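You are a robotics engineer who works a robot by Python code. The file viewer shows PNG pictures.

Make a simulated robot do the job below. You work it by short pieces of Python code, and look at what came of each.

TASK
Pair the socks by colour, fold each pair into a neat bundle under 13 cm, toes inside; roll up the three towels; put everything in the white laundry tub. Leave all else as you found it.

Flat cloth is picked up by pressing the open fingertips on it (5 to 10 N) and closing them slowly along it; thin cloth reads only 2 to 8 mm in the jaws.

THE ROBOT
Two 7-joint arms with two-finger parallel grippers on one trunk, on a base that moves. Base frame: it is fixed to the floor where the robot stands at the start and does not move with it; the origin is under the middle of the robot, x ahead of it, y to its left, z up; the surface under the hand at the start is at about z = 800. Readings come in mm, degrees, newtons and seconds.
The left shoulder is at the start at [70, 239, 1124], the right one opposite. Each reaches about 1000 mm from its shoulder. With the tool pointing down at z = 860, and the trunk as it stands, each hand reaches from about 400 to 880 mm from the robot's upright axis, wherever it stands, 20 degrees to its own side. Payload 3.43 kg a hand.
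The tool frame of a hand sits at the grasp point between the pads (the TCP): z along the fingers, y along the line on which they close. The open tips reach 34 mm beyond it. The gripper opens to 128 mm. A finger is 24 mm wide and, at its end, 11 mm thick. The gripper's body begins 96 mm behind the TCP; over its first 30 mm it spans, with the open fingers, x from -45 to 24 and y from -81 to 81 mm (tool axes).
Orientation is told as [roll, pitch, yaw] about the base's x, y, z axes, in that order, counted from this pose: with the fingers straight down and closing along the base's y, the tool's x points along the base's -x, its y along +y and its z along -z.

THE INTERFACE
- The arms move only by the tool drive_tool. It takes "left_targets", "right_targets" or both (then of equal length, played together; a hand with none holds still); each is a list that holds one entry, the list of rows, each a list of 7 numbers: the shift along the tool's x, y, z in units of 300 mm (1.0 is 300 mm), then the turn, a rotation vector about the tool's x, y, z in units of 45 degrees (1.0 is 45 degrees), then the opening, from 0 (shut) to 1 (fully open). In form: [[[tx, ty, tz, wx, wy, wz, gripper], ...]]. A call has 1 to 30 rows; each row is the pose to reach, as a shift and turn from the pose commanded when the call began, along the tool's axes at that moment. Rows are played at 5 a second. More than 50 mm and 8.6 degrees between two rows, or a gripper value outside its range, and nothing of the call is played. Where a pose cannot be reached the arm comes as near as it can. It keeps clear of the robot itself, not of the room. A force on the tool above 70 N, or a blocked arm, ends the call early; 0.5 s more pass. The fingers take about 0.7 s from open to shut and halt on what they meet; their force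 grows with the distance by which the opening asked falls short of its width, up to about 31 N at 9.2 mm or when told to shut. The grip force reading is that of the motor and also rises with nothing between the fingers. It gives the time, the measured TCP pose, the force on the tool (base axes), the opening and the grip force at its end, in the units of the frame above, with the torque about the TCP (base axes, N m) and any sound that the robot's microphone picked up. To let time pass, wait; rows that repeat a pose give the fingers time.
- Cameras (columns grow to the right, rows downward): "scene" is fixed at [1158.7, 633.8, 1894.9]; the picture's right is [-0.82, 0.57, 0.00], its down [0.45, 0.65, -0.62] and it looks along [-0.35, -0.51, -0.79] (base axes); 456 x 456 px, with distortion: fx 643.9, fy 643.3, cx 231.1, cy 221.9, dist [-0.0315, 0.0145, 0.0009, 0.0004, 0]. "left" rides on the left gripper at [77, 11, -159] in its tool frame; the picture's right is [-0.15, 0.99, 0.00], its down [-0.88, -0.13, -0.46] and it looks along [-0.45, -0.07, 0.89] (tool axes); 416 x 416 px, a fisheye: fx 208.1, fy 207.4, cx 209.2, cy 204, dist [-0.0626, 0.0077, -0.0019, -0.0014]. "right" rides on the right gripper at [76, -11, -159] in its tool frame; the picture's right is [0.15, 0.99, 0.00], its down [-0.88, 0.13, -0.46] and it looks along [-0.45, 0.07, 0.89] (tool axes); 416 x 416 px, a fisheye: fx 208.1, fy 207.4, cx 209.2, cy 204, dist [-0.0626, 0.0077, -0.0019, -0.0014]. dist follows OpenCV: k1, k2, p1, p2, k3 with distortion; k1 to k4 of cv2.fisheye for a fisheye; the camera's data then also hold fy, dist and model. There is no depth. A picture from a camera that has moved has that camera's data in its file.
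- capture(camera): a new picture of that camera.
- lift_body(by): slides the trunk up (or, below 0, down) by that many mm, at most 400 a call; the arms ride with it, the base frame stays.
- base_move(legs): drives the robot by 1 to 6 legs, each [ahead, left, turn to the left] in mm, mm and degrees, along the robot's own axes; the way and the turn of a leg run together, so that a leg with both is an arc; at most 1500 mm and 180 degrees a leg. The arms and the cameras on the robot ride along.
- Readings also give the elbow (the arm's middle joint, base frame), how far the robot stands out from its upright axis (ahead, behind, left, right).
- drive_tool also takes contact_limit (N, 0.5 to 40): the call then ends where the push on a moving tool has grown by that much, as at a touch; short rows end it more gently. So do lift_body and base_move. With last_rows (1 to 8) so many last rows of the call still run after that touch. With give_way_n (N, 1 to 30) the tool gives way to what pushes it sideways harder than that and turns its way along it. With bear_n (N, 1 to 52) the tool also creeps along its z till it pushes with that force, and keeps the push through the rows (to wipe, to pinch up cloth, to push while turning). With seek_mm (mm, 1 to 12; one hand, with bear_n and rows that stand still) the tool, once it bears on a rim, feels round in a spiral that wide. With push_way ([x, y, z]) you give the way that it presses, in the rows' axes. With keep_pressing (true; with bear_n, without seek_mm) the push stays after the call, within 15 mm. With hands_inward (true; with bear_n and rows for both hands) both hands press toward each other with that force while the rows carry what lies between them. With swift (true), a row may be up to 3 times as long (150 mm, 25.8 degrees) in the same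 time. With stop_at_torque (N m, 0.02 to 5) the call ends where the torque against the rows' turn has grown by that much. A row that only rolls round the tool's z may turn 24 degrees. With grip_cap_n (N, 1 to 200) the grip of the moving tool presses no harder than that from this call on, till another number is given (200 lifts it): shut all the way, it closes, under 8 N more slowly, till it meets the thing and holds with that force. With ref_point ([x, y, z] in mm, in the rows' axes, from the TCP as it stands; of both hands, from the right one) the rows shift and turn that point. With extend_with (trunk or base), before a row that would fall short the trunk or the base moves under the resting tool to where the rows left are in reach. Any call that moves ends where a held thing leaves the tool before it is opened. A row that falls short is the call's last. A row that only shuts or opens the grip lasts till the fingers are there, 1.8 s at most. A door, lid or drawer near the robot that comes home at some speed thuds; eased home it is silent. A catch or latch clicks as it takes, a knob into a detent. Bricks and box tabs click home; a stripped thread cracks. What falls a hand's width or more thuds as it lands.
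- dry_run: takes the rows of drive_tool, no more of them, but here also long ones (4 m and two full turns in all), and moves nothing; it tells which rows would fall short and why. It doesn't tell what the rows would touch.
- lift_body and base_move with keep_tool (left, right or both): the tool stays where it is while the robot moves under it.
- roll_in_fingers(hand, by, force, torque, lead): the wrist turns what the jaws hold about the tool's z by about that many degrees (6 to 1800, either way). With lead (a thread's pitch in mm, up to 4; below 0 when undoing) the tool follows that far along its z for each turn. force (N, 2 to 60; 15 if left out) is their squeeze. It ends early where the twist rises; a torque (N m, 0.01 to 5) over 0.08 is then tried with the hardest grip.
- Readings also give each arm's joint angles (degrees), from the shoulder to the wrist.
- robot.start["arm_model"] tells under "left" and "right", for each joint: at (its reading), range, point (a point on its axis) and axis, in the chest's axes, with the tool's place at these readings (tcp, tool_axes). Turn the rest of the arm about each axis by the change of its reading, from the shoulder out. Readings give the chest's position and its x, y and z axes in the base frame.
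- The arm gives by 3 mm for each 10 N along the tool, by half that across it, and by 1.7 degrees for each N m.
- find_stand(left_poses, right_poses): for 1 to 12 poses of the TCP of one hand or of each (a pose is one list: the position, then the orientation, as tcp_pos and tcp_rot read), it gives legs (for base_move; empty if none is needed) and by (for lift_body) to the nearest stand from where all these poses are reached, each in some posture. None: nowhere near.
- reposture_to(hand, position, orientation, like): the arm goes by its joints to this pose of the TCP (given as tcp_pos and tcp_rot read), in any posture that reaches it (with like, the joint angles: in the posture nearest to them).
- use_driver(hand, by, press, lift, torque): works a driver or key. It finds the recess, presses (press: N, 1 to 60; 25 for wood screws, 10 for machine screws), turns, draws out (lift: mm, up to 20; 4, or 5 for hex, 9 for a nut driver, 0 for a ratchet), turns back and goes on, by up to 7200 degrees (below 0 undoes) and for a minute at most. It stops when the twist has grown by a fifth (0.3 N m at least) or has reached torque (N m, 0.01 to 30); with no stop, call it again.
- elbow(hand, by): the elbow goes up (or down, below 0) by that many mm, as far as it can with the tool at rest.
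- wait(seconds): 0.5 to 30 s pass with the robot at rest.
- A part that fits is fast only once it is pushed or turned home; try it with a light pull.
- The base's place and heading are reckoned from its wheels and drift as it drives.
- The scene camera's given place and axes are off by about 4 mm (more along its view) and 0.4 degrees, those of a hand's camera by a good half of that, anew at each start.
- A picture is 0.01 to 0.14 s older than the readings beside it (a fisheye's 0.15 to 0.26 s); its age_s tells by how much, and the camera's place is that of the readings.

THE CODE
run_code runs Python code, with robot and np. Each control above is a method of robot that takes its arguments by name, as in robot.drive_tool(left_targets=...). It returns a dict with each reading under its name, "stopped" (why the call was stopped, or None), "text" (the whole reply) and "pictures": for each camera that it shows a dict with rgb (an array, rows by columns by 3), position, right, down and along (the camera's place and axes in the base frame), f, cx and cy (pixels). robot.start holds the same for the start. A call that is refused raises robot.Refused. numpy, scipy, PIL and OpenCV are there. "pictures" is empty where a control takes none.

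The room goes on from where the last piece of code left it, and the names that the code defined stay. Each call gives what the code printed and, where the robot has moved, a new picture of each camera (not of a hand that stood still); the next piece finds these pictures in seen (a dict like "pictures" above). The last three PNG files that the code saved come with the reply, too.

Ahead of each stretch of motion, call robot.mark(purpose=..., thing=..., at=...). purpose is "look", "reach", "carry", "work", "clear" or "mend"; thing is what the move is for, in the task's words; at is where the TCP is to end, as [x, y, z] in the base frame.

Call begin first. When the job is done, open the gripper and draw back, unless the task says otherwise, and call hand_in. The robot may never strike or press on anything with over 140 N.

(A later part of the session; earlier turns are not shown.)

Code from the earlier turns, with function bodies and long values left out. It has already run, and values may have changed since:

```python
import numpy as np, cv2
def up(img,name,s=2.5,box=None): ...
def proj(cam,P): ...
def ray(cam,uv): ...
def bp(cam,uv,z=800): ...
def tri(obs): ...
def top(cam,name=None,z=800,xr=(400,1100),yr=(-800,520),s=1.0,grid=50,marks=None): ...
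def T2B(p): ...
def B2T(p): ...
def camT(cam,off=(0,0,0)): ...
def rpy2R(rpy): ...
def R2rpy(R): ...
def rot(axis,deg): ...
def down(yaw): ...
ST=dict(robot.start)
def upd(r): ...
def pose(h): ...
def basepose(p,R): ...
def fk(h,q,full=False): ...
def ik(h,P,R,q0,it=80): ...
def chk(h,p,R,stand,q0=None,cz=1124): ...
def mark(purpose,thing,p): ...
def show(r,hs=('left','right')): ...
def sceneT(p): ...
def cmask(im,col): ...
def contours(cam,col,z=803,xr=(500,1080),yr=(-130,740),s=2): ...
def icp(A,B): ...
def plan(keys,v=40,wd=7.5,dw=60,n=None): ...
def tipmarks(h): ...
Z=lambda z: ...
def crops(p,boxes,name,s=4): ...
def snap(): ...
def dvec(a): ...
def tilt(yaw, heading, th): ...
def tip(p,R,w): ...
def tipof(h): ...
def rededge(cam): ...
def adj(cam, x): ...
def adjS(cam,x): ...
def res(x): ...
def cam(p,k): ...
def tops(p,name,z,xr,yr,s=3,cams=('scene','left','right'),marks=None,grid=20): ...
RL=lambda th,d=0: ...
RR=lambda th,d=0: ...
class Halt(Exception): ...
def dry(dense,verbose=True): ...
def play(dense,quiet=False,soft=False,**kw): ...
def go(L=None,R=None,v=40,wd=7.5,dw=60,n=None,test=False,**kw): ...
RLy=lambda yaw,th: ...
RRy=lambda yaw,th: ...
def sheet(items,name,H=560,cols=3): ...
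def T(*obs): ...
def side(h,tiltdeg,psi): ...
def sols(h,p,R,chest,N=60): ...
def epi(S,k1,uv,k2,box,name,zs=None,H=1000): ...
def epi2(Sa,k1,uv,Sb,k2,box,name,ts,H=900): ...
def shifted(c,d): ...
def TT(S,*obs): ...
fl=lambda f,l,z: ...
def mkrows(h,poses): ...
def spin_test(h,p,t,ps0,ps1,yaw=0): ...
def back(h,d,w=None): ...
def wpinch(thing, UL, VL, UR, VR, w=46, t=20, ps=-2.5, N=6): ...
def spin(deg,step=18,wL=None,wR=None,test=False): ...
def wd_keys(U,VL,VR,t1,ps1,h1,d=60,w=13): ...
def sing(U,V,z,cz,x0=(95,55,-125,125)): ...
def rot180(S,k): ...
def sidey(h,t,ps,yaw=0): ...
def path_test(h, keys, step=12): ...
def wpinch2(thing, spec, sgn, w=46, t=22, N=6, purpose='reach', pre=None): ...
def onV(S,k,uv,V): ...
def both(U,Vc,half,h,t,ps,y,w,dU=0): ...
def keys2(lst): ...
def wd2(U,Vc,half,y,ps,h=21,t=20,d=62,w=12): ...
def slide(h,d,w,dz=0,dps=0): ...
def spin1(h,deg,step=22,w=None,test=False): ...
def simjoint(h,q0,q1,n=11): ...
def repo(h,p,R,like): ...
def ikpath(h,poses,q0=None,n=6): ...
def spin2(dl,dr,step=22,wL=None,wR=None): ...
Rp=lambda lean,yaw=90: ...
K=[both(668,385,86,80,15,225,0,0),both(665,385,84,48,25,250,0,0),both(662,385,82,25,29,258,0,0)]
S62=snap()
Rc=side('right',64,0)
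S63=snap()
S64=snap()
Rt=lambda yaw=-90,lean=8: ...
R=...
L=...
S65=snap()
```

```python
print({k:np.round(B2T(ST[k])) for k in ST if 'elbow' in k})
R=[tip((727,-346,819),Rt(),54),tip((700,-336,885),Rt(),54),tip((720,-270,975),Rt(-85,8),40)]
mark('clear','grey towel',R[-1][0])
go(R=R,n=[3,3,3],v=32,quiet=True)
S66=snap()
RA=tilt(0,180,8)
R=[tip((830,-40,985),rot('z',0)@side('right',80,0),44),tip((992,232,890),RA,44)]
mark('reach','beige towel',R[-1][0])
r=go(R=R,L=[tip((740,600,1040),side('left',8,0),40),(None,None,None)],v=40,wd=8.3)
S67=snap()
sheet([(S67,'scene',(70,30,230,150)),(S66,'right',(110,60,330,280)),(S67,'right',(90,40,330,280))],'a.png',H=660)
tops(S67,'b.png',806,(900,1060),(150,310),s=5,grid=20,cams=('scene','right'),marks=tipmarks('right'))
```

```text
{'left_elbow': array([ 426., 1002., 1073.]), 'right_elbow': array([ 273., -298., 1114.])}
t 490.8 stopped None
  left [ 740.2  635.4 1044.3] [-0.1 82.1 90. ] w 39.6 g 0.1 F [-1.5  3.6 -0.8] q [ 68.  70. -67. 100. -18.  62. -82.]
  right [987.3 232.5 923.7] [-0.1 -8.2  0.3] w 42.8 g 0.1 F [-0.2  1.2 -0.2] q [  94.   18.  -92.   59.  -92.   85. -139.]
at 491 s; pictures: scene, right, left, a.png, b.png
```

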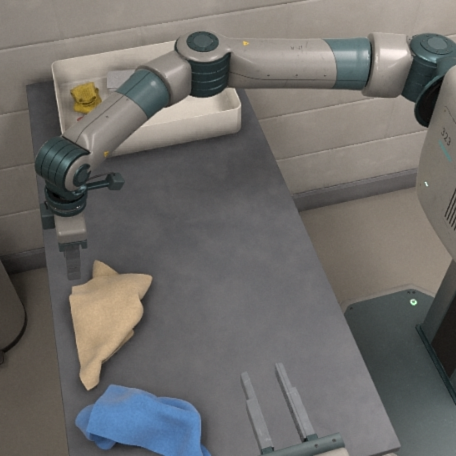

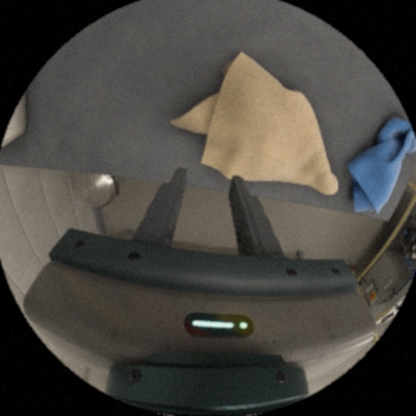

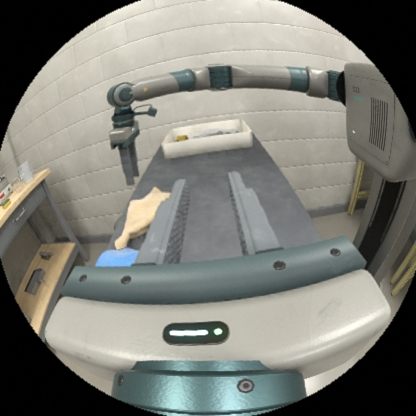

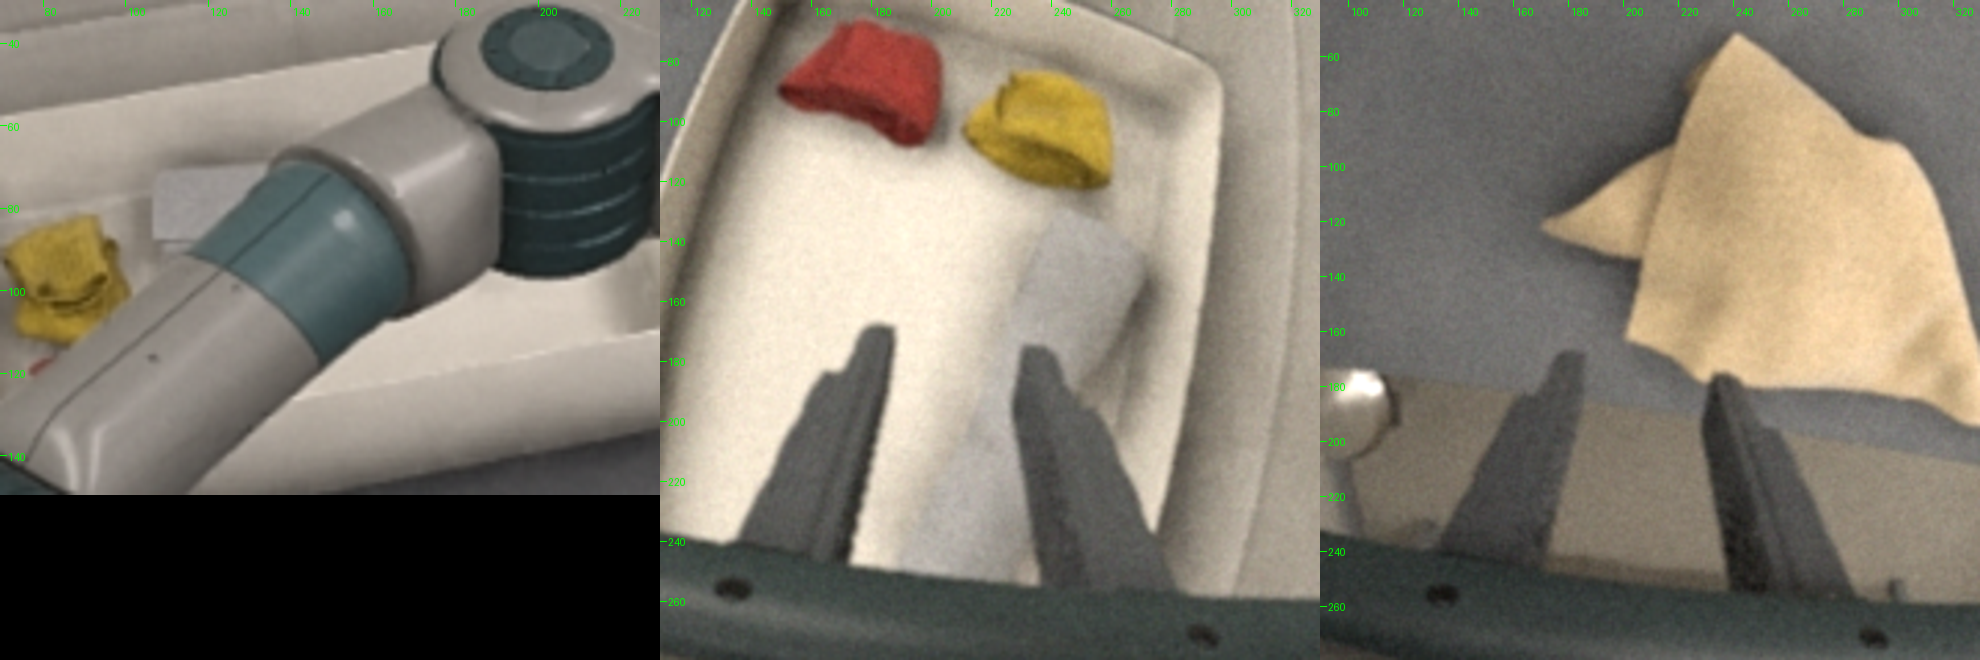

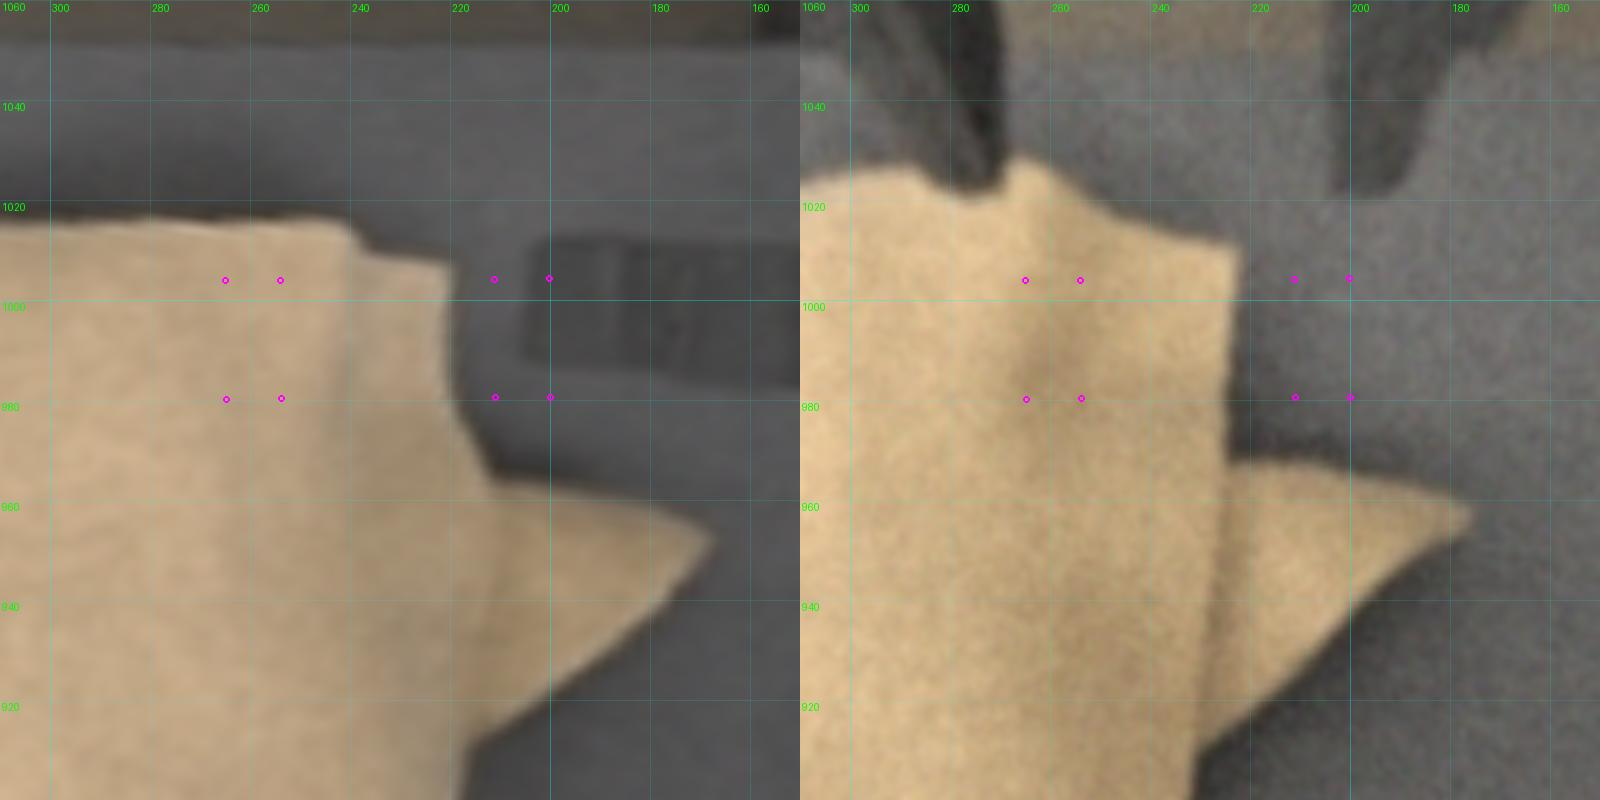

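```python
RA2=rot('x',2.5)@tilt(0,180,6)
R=[tip((999,231,835),RA2,42),tip((999,231,808),RA2,42)]
mark('reach','beige towel',R[-1][0])
go(R=R,v=[25,12],quiet=True)
go(R=[tip((999,231,808),RA2,42),tip((999,244,808),RA2,16)],n=[4,5],bear_n=6)
go(R=[(None,None,0)],n=[1])
mark('work','beige towel',(930,250,950))
r=go(R=[tip((990,244,840),RA2,0),tip((950,245,915),rot('z',-15)@tilt(0,180,8),0)],v=[16,28])
S68=snap()
sheet([(S68,'scene',(30,180,230,400)),(S68,'left',(60,130,220,290)),(S68,'right',(90,40,330,280))],'a.png',H=660)
```

```text
t 494.7 stopped None
  right [996.2 241.1 842.3] [ 2.9 -5.7 -0.4] w 15.4 g 0.0 F [-1.2 -0.5  6.1] q [  87.   15.  -92.   51.  -92.   80. -143.]
t 495.9 stopped None
  right [995.8 243.  842.6] [ 2.8 -5.9 -0.3] w 4.0 g 30.5 F [0.3 1.  6. ] q [  87.   15.  -92.   52.  -92.   80. -143.]
t 497.8 stopped None
  right [945.6 246.3 945.1] [ -0.4  -7.9 -14.7] w 4.0 g 31.4 F [-0.1  0.8 -0.1] q [  96.   20.  -92.   70.  -92.   89. -115.]
at 498 s; pictures: scene, right, a.png
```

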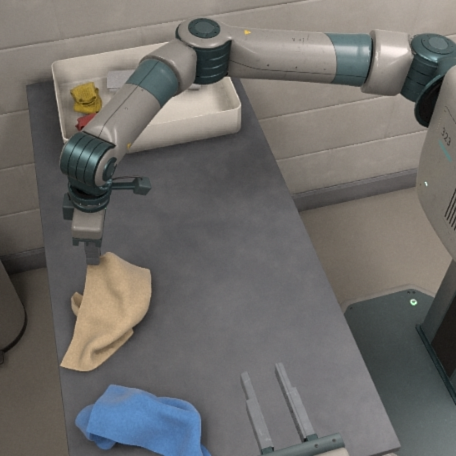

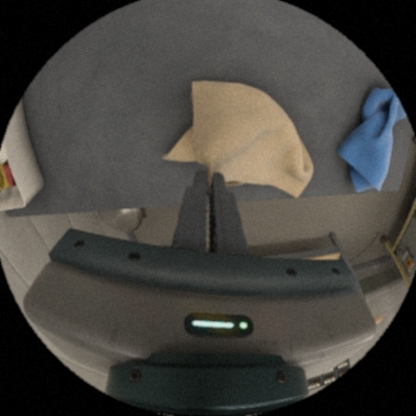

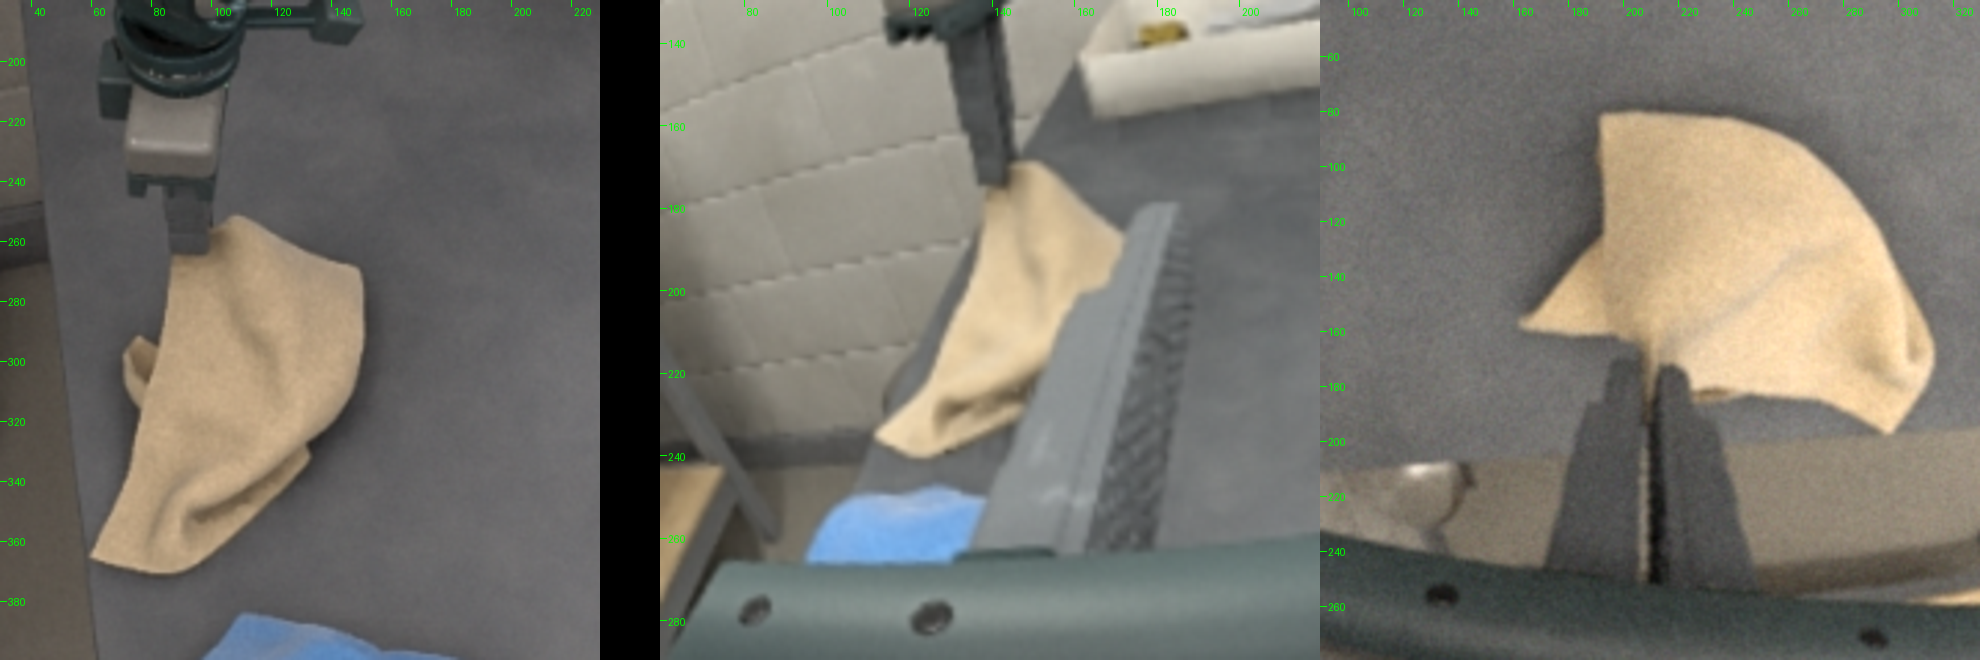

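```python
print(tipof('right'))
print(T((S68,'scene',(60,365)),(S68,'right',(297,196)),(S68,'left',(112,235))))
tops(S68,'b.png',808,(900,1080),(280,460),s=5,grid=20,cams=('scene','right'))
crops(S68,[('scene',(50,310,130,385)),('left',(100,200,170,255)),('right',(250,135,325,205))],'a.png',8)
```

```text
[950.04649279 244.85427622 911.42349894]
(array([1047.,  384.,  805.]), array([2.5, 0.5, 2.8]))
at 498 s; pictures: b.png, a.png
```

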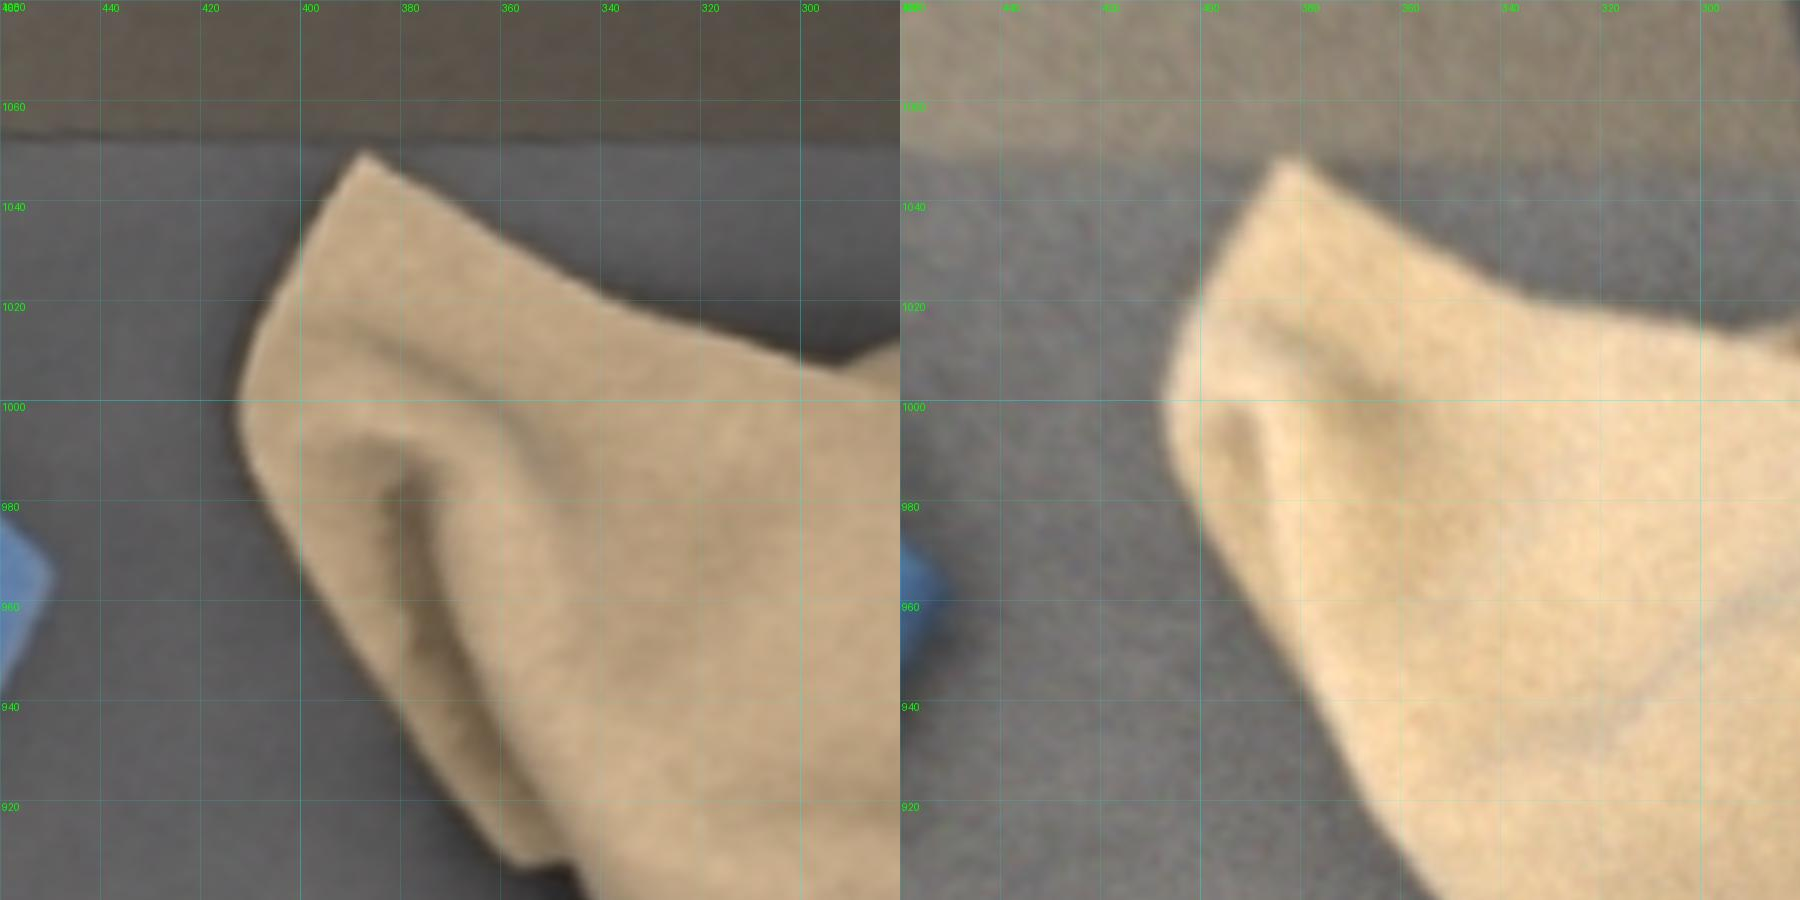

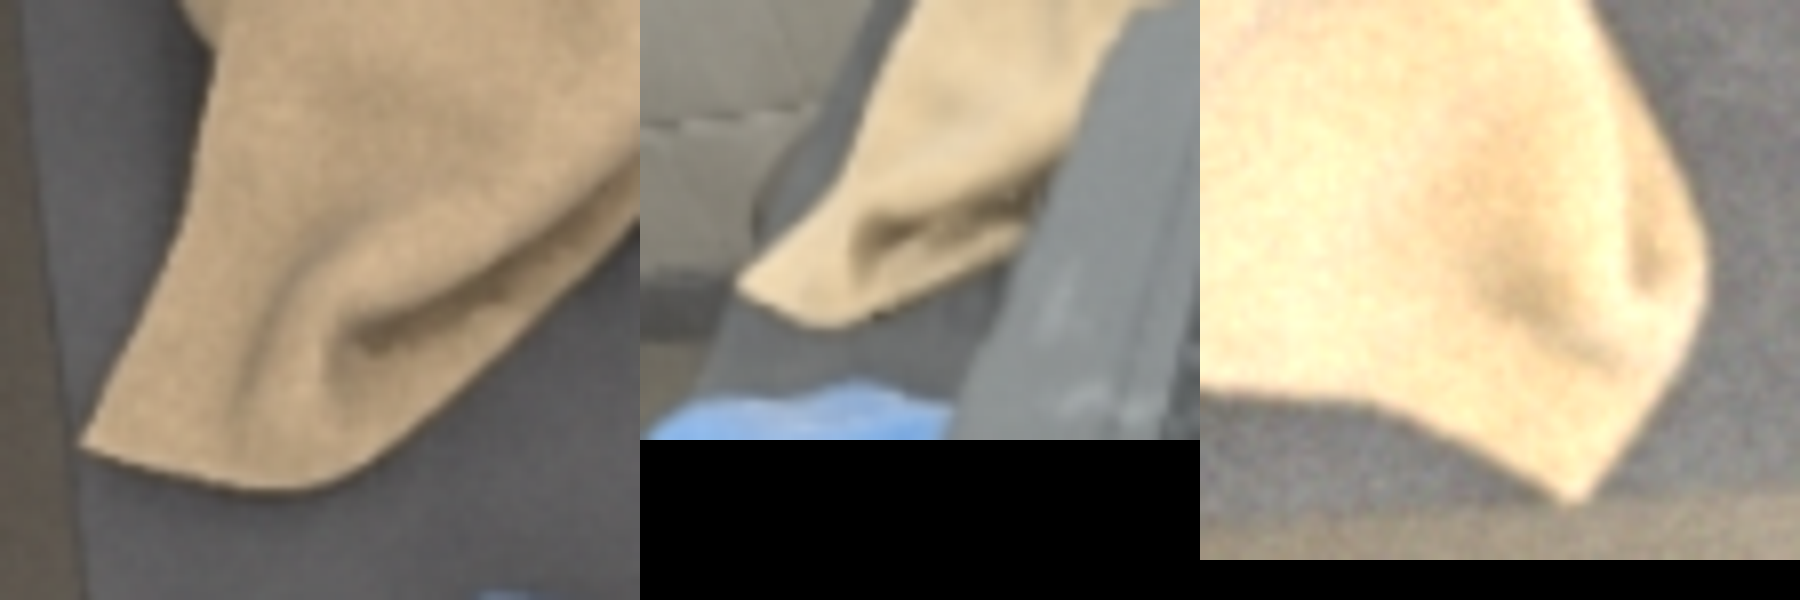

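```python
Bc=np.array([1049,384.,0]); es=dvec(238); el=dvec(148)
def RB(lean=22,hd=152): return rot(el,-2.5*0)@rot(np.cross([0,0,1],dvec(58)),2.5)@tilt(hd-180,hd,lean)
RBl=RB()
print(np.round(RBl,2))
cB=Bc+el*12+es*(29-21); cB[2]=809
Lk=[tip((900,500,960),rot('z',25)@side('left',55,-45),42),tip(cB+Z(45),RBl,42),tip(cB,RBl,42)]
go(L=Lk,test=True)
q=ikpath('left',Lk+[tip((850,480,1150),side('left',75,-90),0),tip((545,480,1165),side('left',75,-90),0),tip((700,480,960),side('left',75,-90),0),tip((900,470,815),side('left',70,-90),0)])
q=ikpath('right',[tip((850,270,1150),side('right',75,-90),0),tip((545,270,1165),side('right',75,-90),0),tip((700,270,960),side('right',75,-90),0),tip((900,260,815),side('right',70,-90),0)])
```

```text
[[-0.83  0.47  0.31]
 [ 0.42  0.88 -0.21]
 [-0.37 -0.04 -0.93]]
23 rows; every row is in reach
left [892. 518. 988.] [ 93.  42. -87.  92. -77.  62. -62.] 0.0 0.0 elbow [ 593.  875. 1148.]
left [1024.  391.  886.] [  90.    9.  -95.   52.  -90.   65. -164.] 0.4 0.1 elbow [ 682.  645. 1124.]
left [1024.  391.  841.] [  87.    8.  -97.   51.  -91.   61. -164.] 0.4 0.1 elbow [ 682.  641. 1102.]
left [ 850.  489. 1183.] [ 116.   25.  -92.   71.  -60.   95. -130.] 0.0 0.0 elbow [ 613.  766. 1304.]
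left [ 545.  489. 1198.] [132.  42. -85. 124. -44.  83. -93.] 0.0 0.0 elbow [ 502.  878. 1355.]
left [700. 489. 993.] [ 108.   41.  -98.  117.  -72.   73. -105.] 0.0 0.0 elbow [ 583.  867. 1230.]
left [900. 482. 847.] [  88.   28.  -96.   75.  -75.   69. -137.] 0.0 0.0 elbow [ 648.  784. 1111.]
right [ 850.  261. 1183.] [ 115.   25.  -89.   70.  -62.   97. -129.] 0.0 0.0 elbow [ 617.  -17. 1297.]
right [ 545.  261. 1198.] [130.  42. -83. 124. -45.  84. -92.] 0.0 0.0 elbow [ 510. -128. 1350.]
right [700. 261. 993.] [ 107.   40.  -97.  117.  -73.   74. -105.] 0.0 0.0 elbow [ 587. -119. 1224.]
right [900. 248. 847.] [  87.   29.  -95.   75.  -75.   70. -138.] 0.1 0.0 elbow [ 643.  -48. 1107.]
at 498 s; pictures: scene
```

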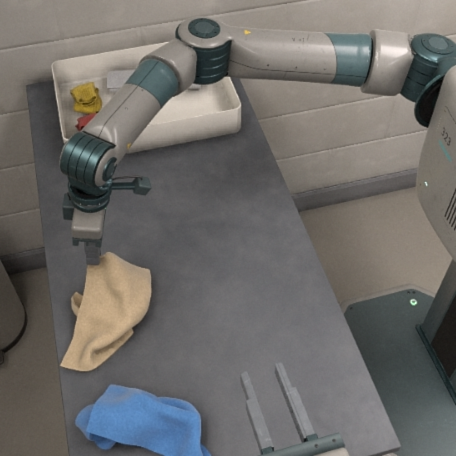

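```python
cB[2]=811
Lk=[tip((900,500,960),rot('z',25)@side('left',55,-45),42),tip(cB+Z(40),RBl,42),tip(cB,RBl,42)]
mark('reach','beige towel',Lk[-1][0])
go(L=Lk,v=[40,30,13],wd=8.3,quiet=True)
go(L=[tip(cB,RBl,42),tip(cB+es*13,RBl,16)],n=[4,5],bear_n=6,push_way=[float(x) for x in RBl.T@np.array([0,0,-1.])])
go(L=[(None,None,0)],n=[1])
S69=snap()
print(tipof('left'),tipof('right'))
sheet([(S69,'scene',(20,240,180,420)),(S69,'left',(120,70,300,270)),(S69,'right',(190,90,360,260))],'a.png',H=660)
```

```text
t 506.5 stopped None
  left [1017.3  381.4  838.8] [ -2.7 -22.  -26.8] w 15.6 g 0.0 F [0.3 1.9 6. ] q [  87.   10.  -95.   56.  -95.   62. -159.]
t 511.6 stopped None
  left [1016.7  380.3  838.9] [ -2.9 -22.2 -26.7] w 6.2 g 3.8 F [-0.5 -0.4  7.5] q [  87.   10.  -95.   57.  -95.   62. -159.]
[1027.39334174  373.00058721  807.46071424] [949.90286773 243.9444853  911.93134719]
at 512 s; pictures: scene, left, a.png
```

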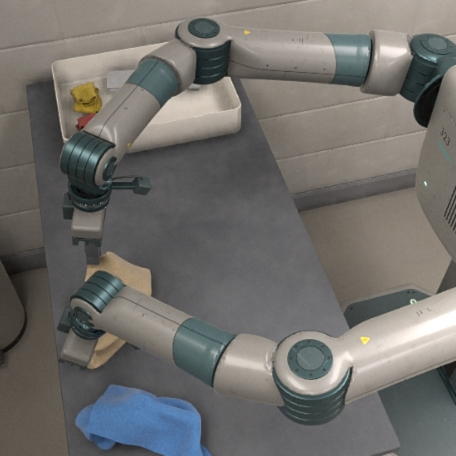

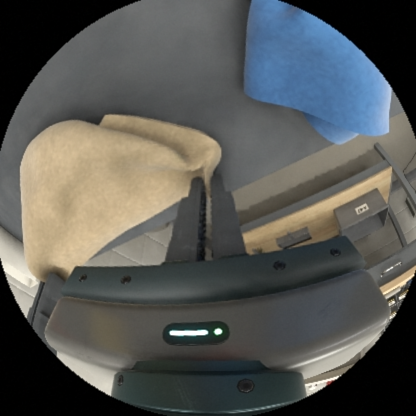

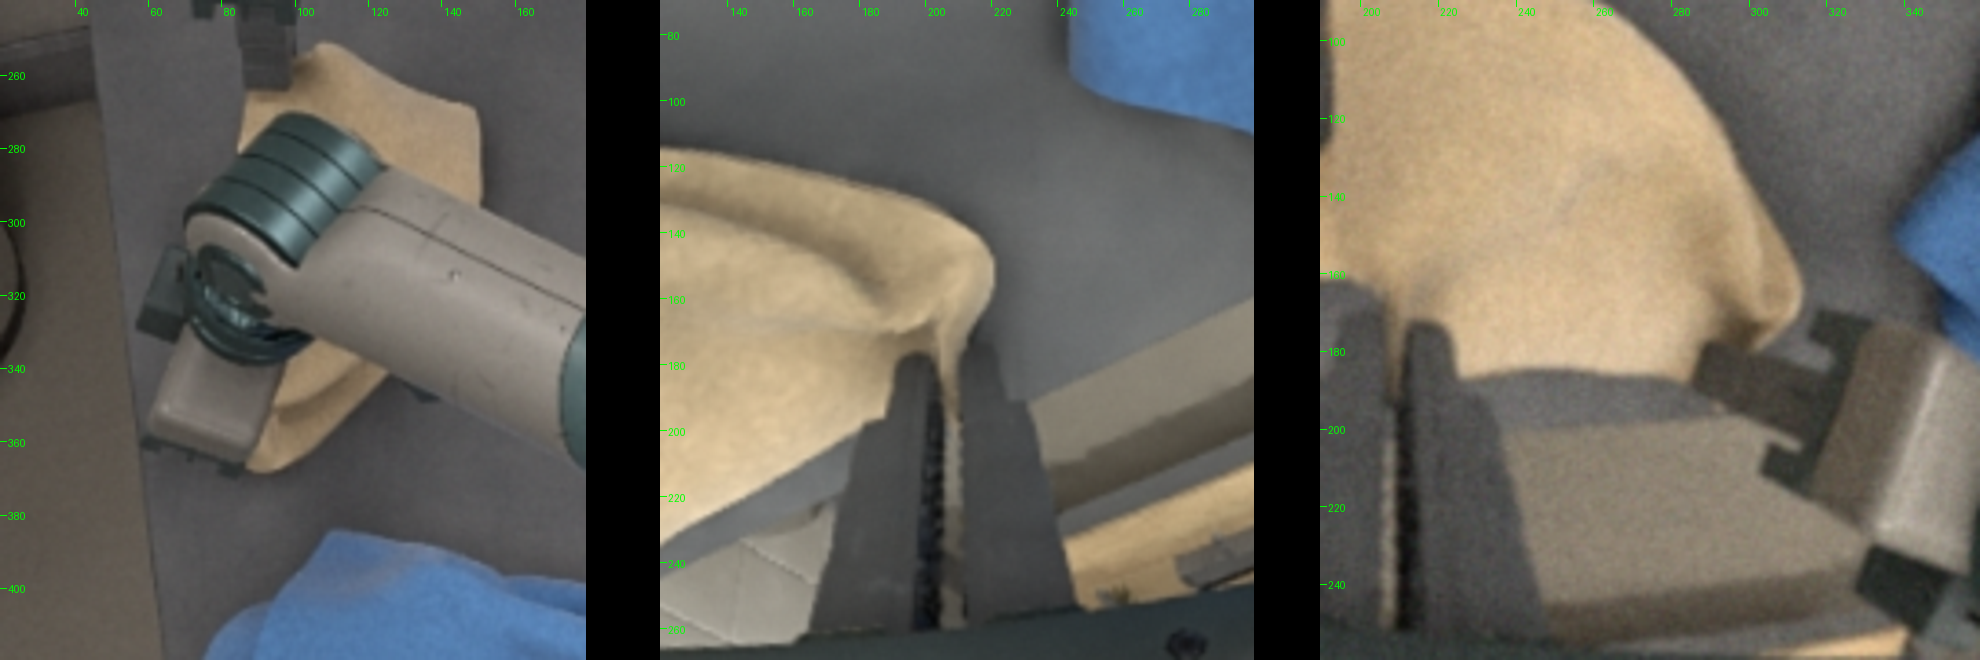

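```python
L=[tip((1020,378,845),RBl,0),tip((960,405,985),rot('z',-12)@side('left',80,-90),0),tip((860,425,1170),side('left',76,-90),0),tip((555,458,1185),side('left',76,-90),0)]
R=[tip((948,246,925),rot('z',-15)@tilt(0,180,8),0),tip((930,235,1005),rot('z',-8)@side('right',82,-90),0),tip((860,247,1170),side('right',76,-90),0),tip((555,280,1185),side('right',76,-90),0)]
mark('work','beige towel',L[-1][0])
r=go(L=L,R=R,v=[16,28,34,34],wd=8)
S70=snap()
sheet([(S70,'scene',(180,100,456,456)),(S70,'left',(0,0,416,416)),(S70,'right',(0,0,416,416))],'a.png',H=660)
```

```text
t 517.9 stopped None
  left [ 557.   465.  1217.3] [-13.5   0.4  -0.2] w 4.0 g 31.4 F [-0.9 -0.7 -0.1] q [125.  36. -74. 119. -46.  92. -87.]
  right [ 554.   272.2 1218.1] [14.   0.2 -0. ] w 4.0 g 30.7 F [-0.4  1.  -0.3] q [125.  37. -73. 120. -46.  92. -87.]
at 520 s; pictures: scene, right, left, a.png
```

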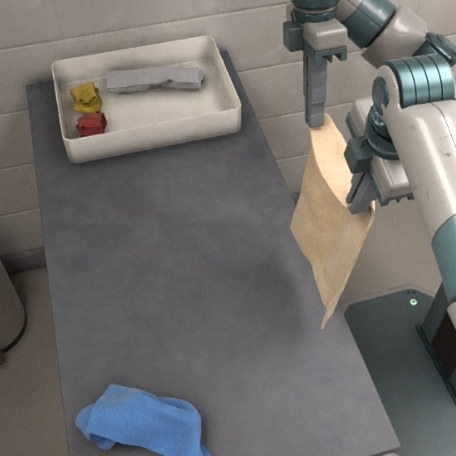

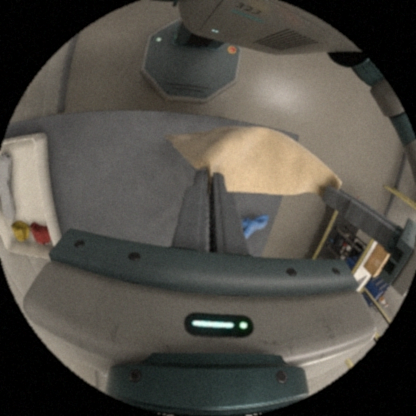

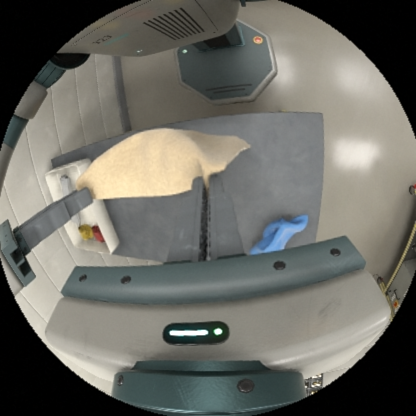

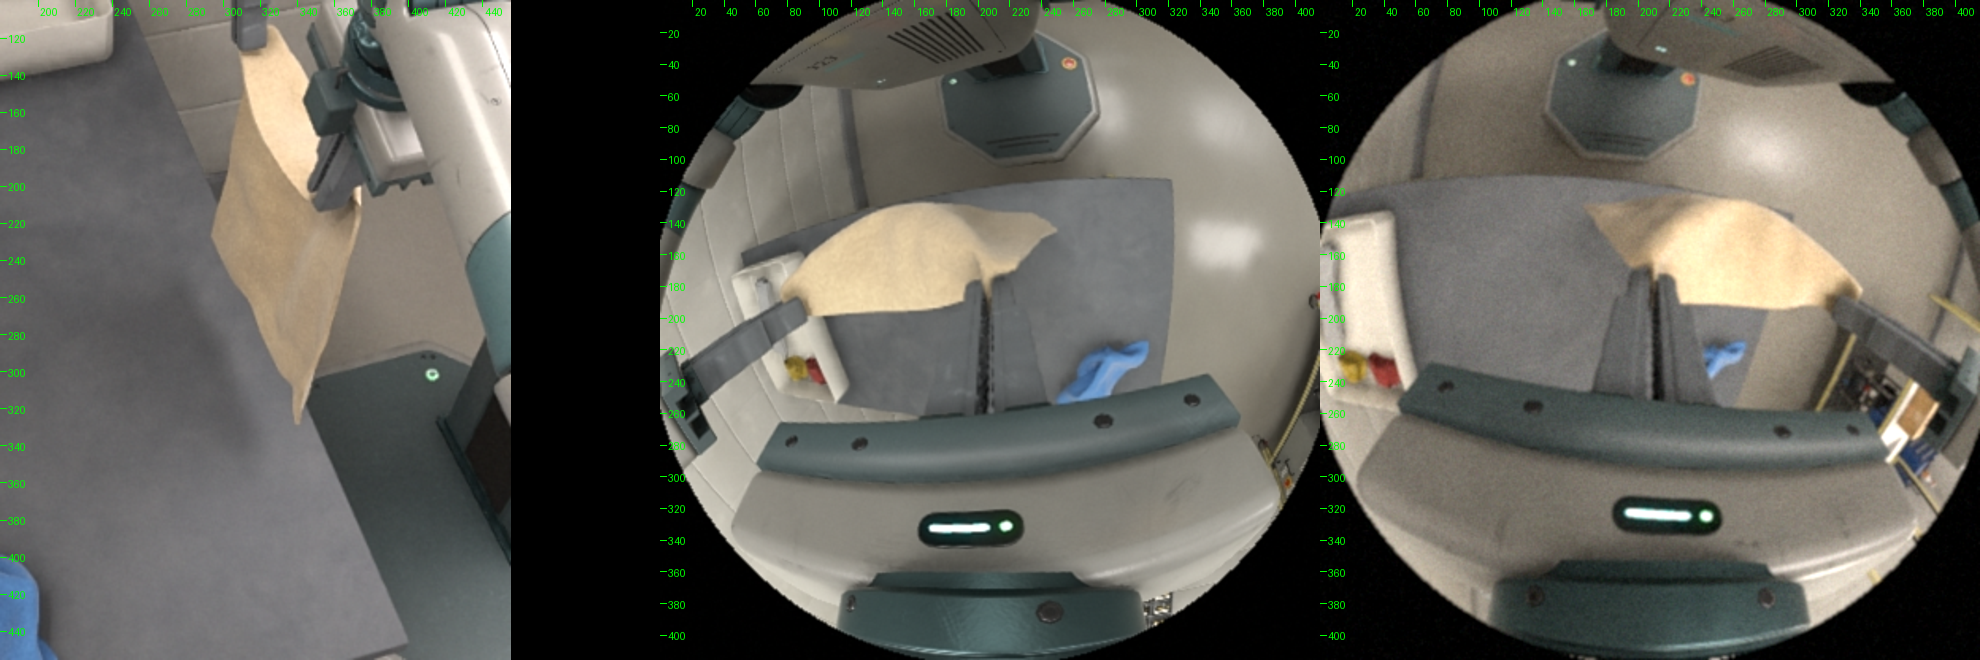

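```python
print(T((S70,'scene',(323,328)),(S70,'left',(249,145))),T((S70,'scene',(291,228)),(S70,'right',(166,130))))
crops(S70,[('scene',(90,45,220,110))],'a.png',12)
```

```text
(array([579., 483., 883.]), array([0.2, 0.2])) (array([552., 251., 872.]), array([5.7, 5.7]))
at 520 s; pictures: a.png
```

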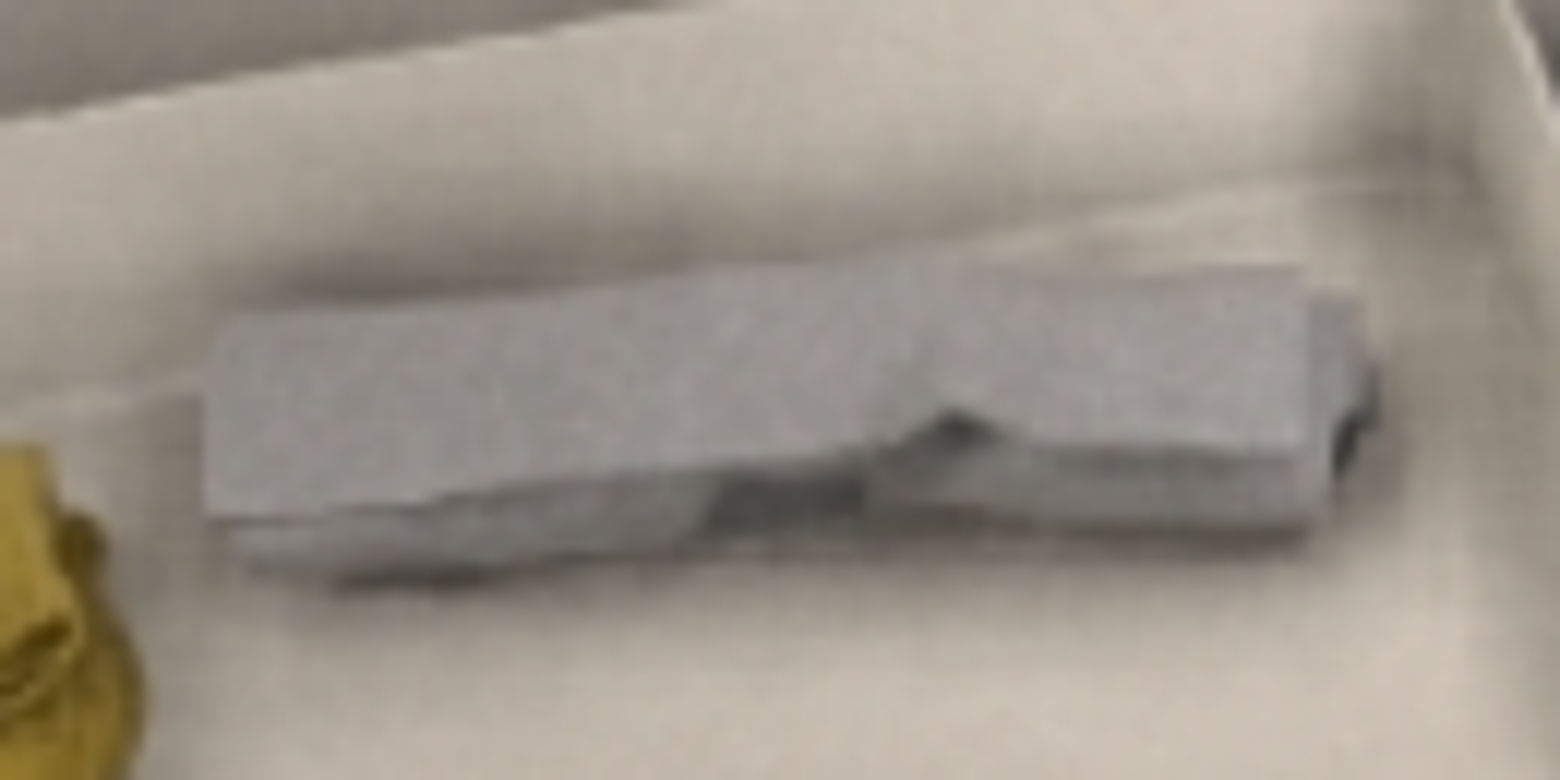

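```python
def vv(U,Vc,z,t=76,half=89,w=0): return tip((U,Vc+half,z),side('left',t,-90),w),tip((U,Vc-half,z),side('right',t,-90),w)
K=[vv(485,369,1140),vv(490,369,1098),vv(560,369,1060),vv(725,368,935,72),vv(893,367,813,68)]
if go(**keys2(K),test=True):
    mark('work','beige towel',K[-1][0][0])
    r=go(**keys2(K),v=[22,16,24,32,28])
    S71=snap()
    tops(S71,'a.png',803,(480,950),(180,580),s=1.6,grid=20,marks=tipmarks('left')+tipmarks('right'))
```

```text
18 rows; every row is in reach
t 529.1 stopped None
  left [893.3 467.9 845.2] [-22.   0.   0.] w 4.0 g 31.2 F [-1.2  0.7  0.6] q [  85.   29.  -90.   79.  -79.   70. -133.]
  right [894.8 266.4 845.5] [21.7 -0.3  0.4] w 4.0 g 31.2 F [-0.6  1.  -0.7] q [  85.   30.  -89.   79.  -80.   71. -134.]
at 529 s; pictures: scene, right, left, a.png
```

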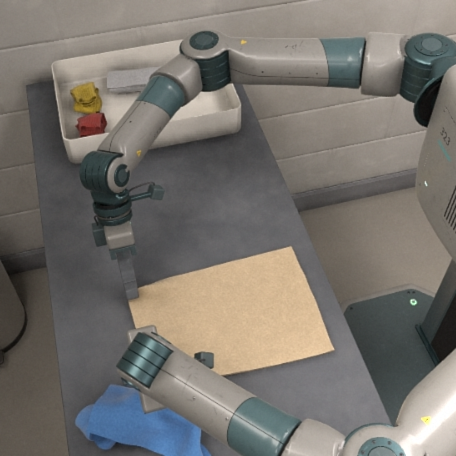

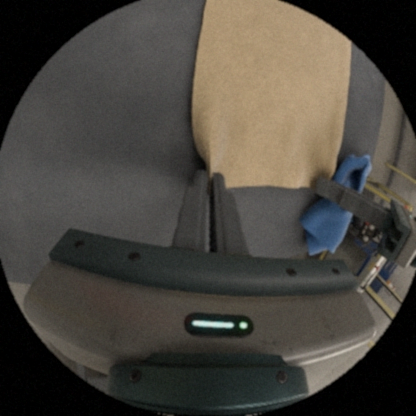

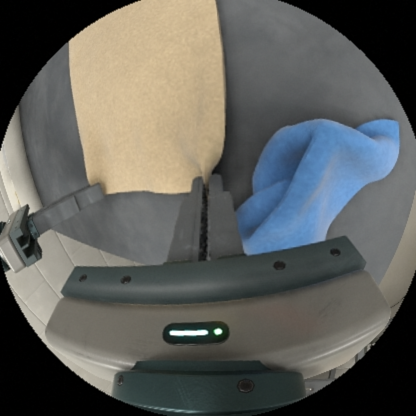

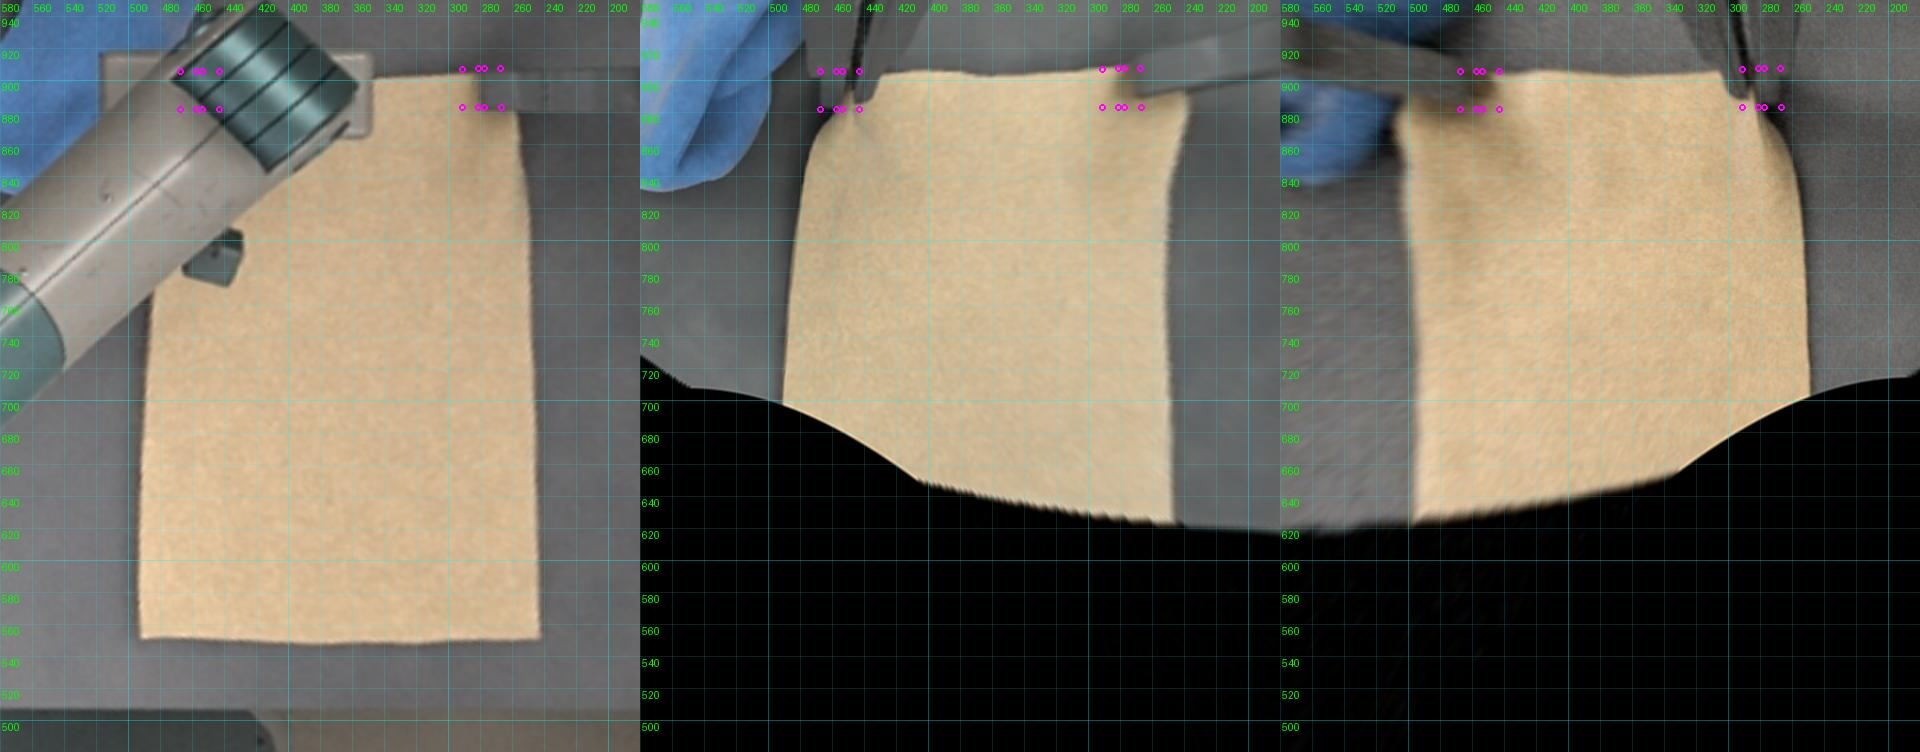

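```python
K=[vv(893,367,820,68,95,32),vv(880,367,880,64,100,40),both(700,368,98,100,35,-25,0,46)]
mark('clear','beige towel',K[1][0][0])
go(**keys2(K[:2]),n=[2,2],v=30,quiet=True)
mark('reach','beige towel',(561,495,830))
r=wpinch2('beige towel',{'left':(584,463,0),'right':(584,273,0)},-1,t=21)
print({k:np.round(B2T(ST[k])) for k in ST if 'elbow' in k})
S72=snap()
sheet([(S72,'scene',(120,210,380,420)),(S72,'left',(120,90,300,270)),(S72,'right',(120,90,300,270))],'a.png',H=660)
```

```text
t 538.5 stopped None
  left [576.9 494.  825.9] [-7.6 69.  82. ] w 4.0 g 30.9 F [-1.8  3.2  4.5] q [ 55.  68. -88. 130. -49.  24. -82.]
  right [576.  241.5 825.5] [  7.1  69.5 -82.4] w 4.2 g 30.9 F [-1.8  2.2  5.9] q [ 53.  69. -86. 129. -47.  26. -84.]
{'left_elbow': array([ 414.,  995., 1010.]), 'right_elbow': array([ 407., -256., 1010.])}
at 539 s; pictures: scene, right, left, a.png
```

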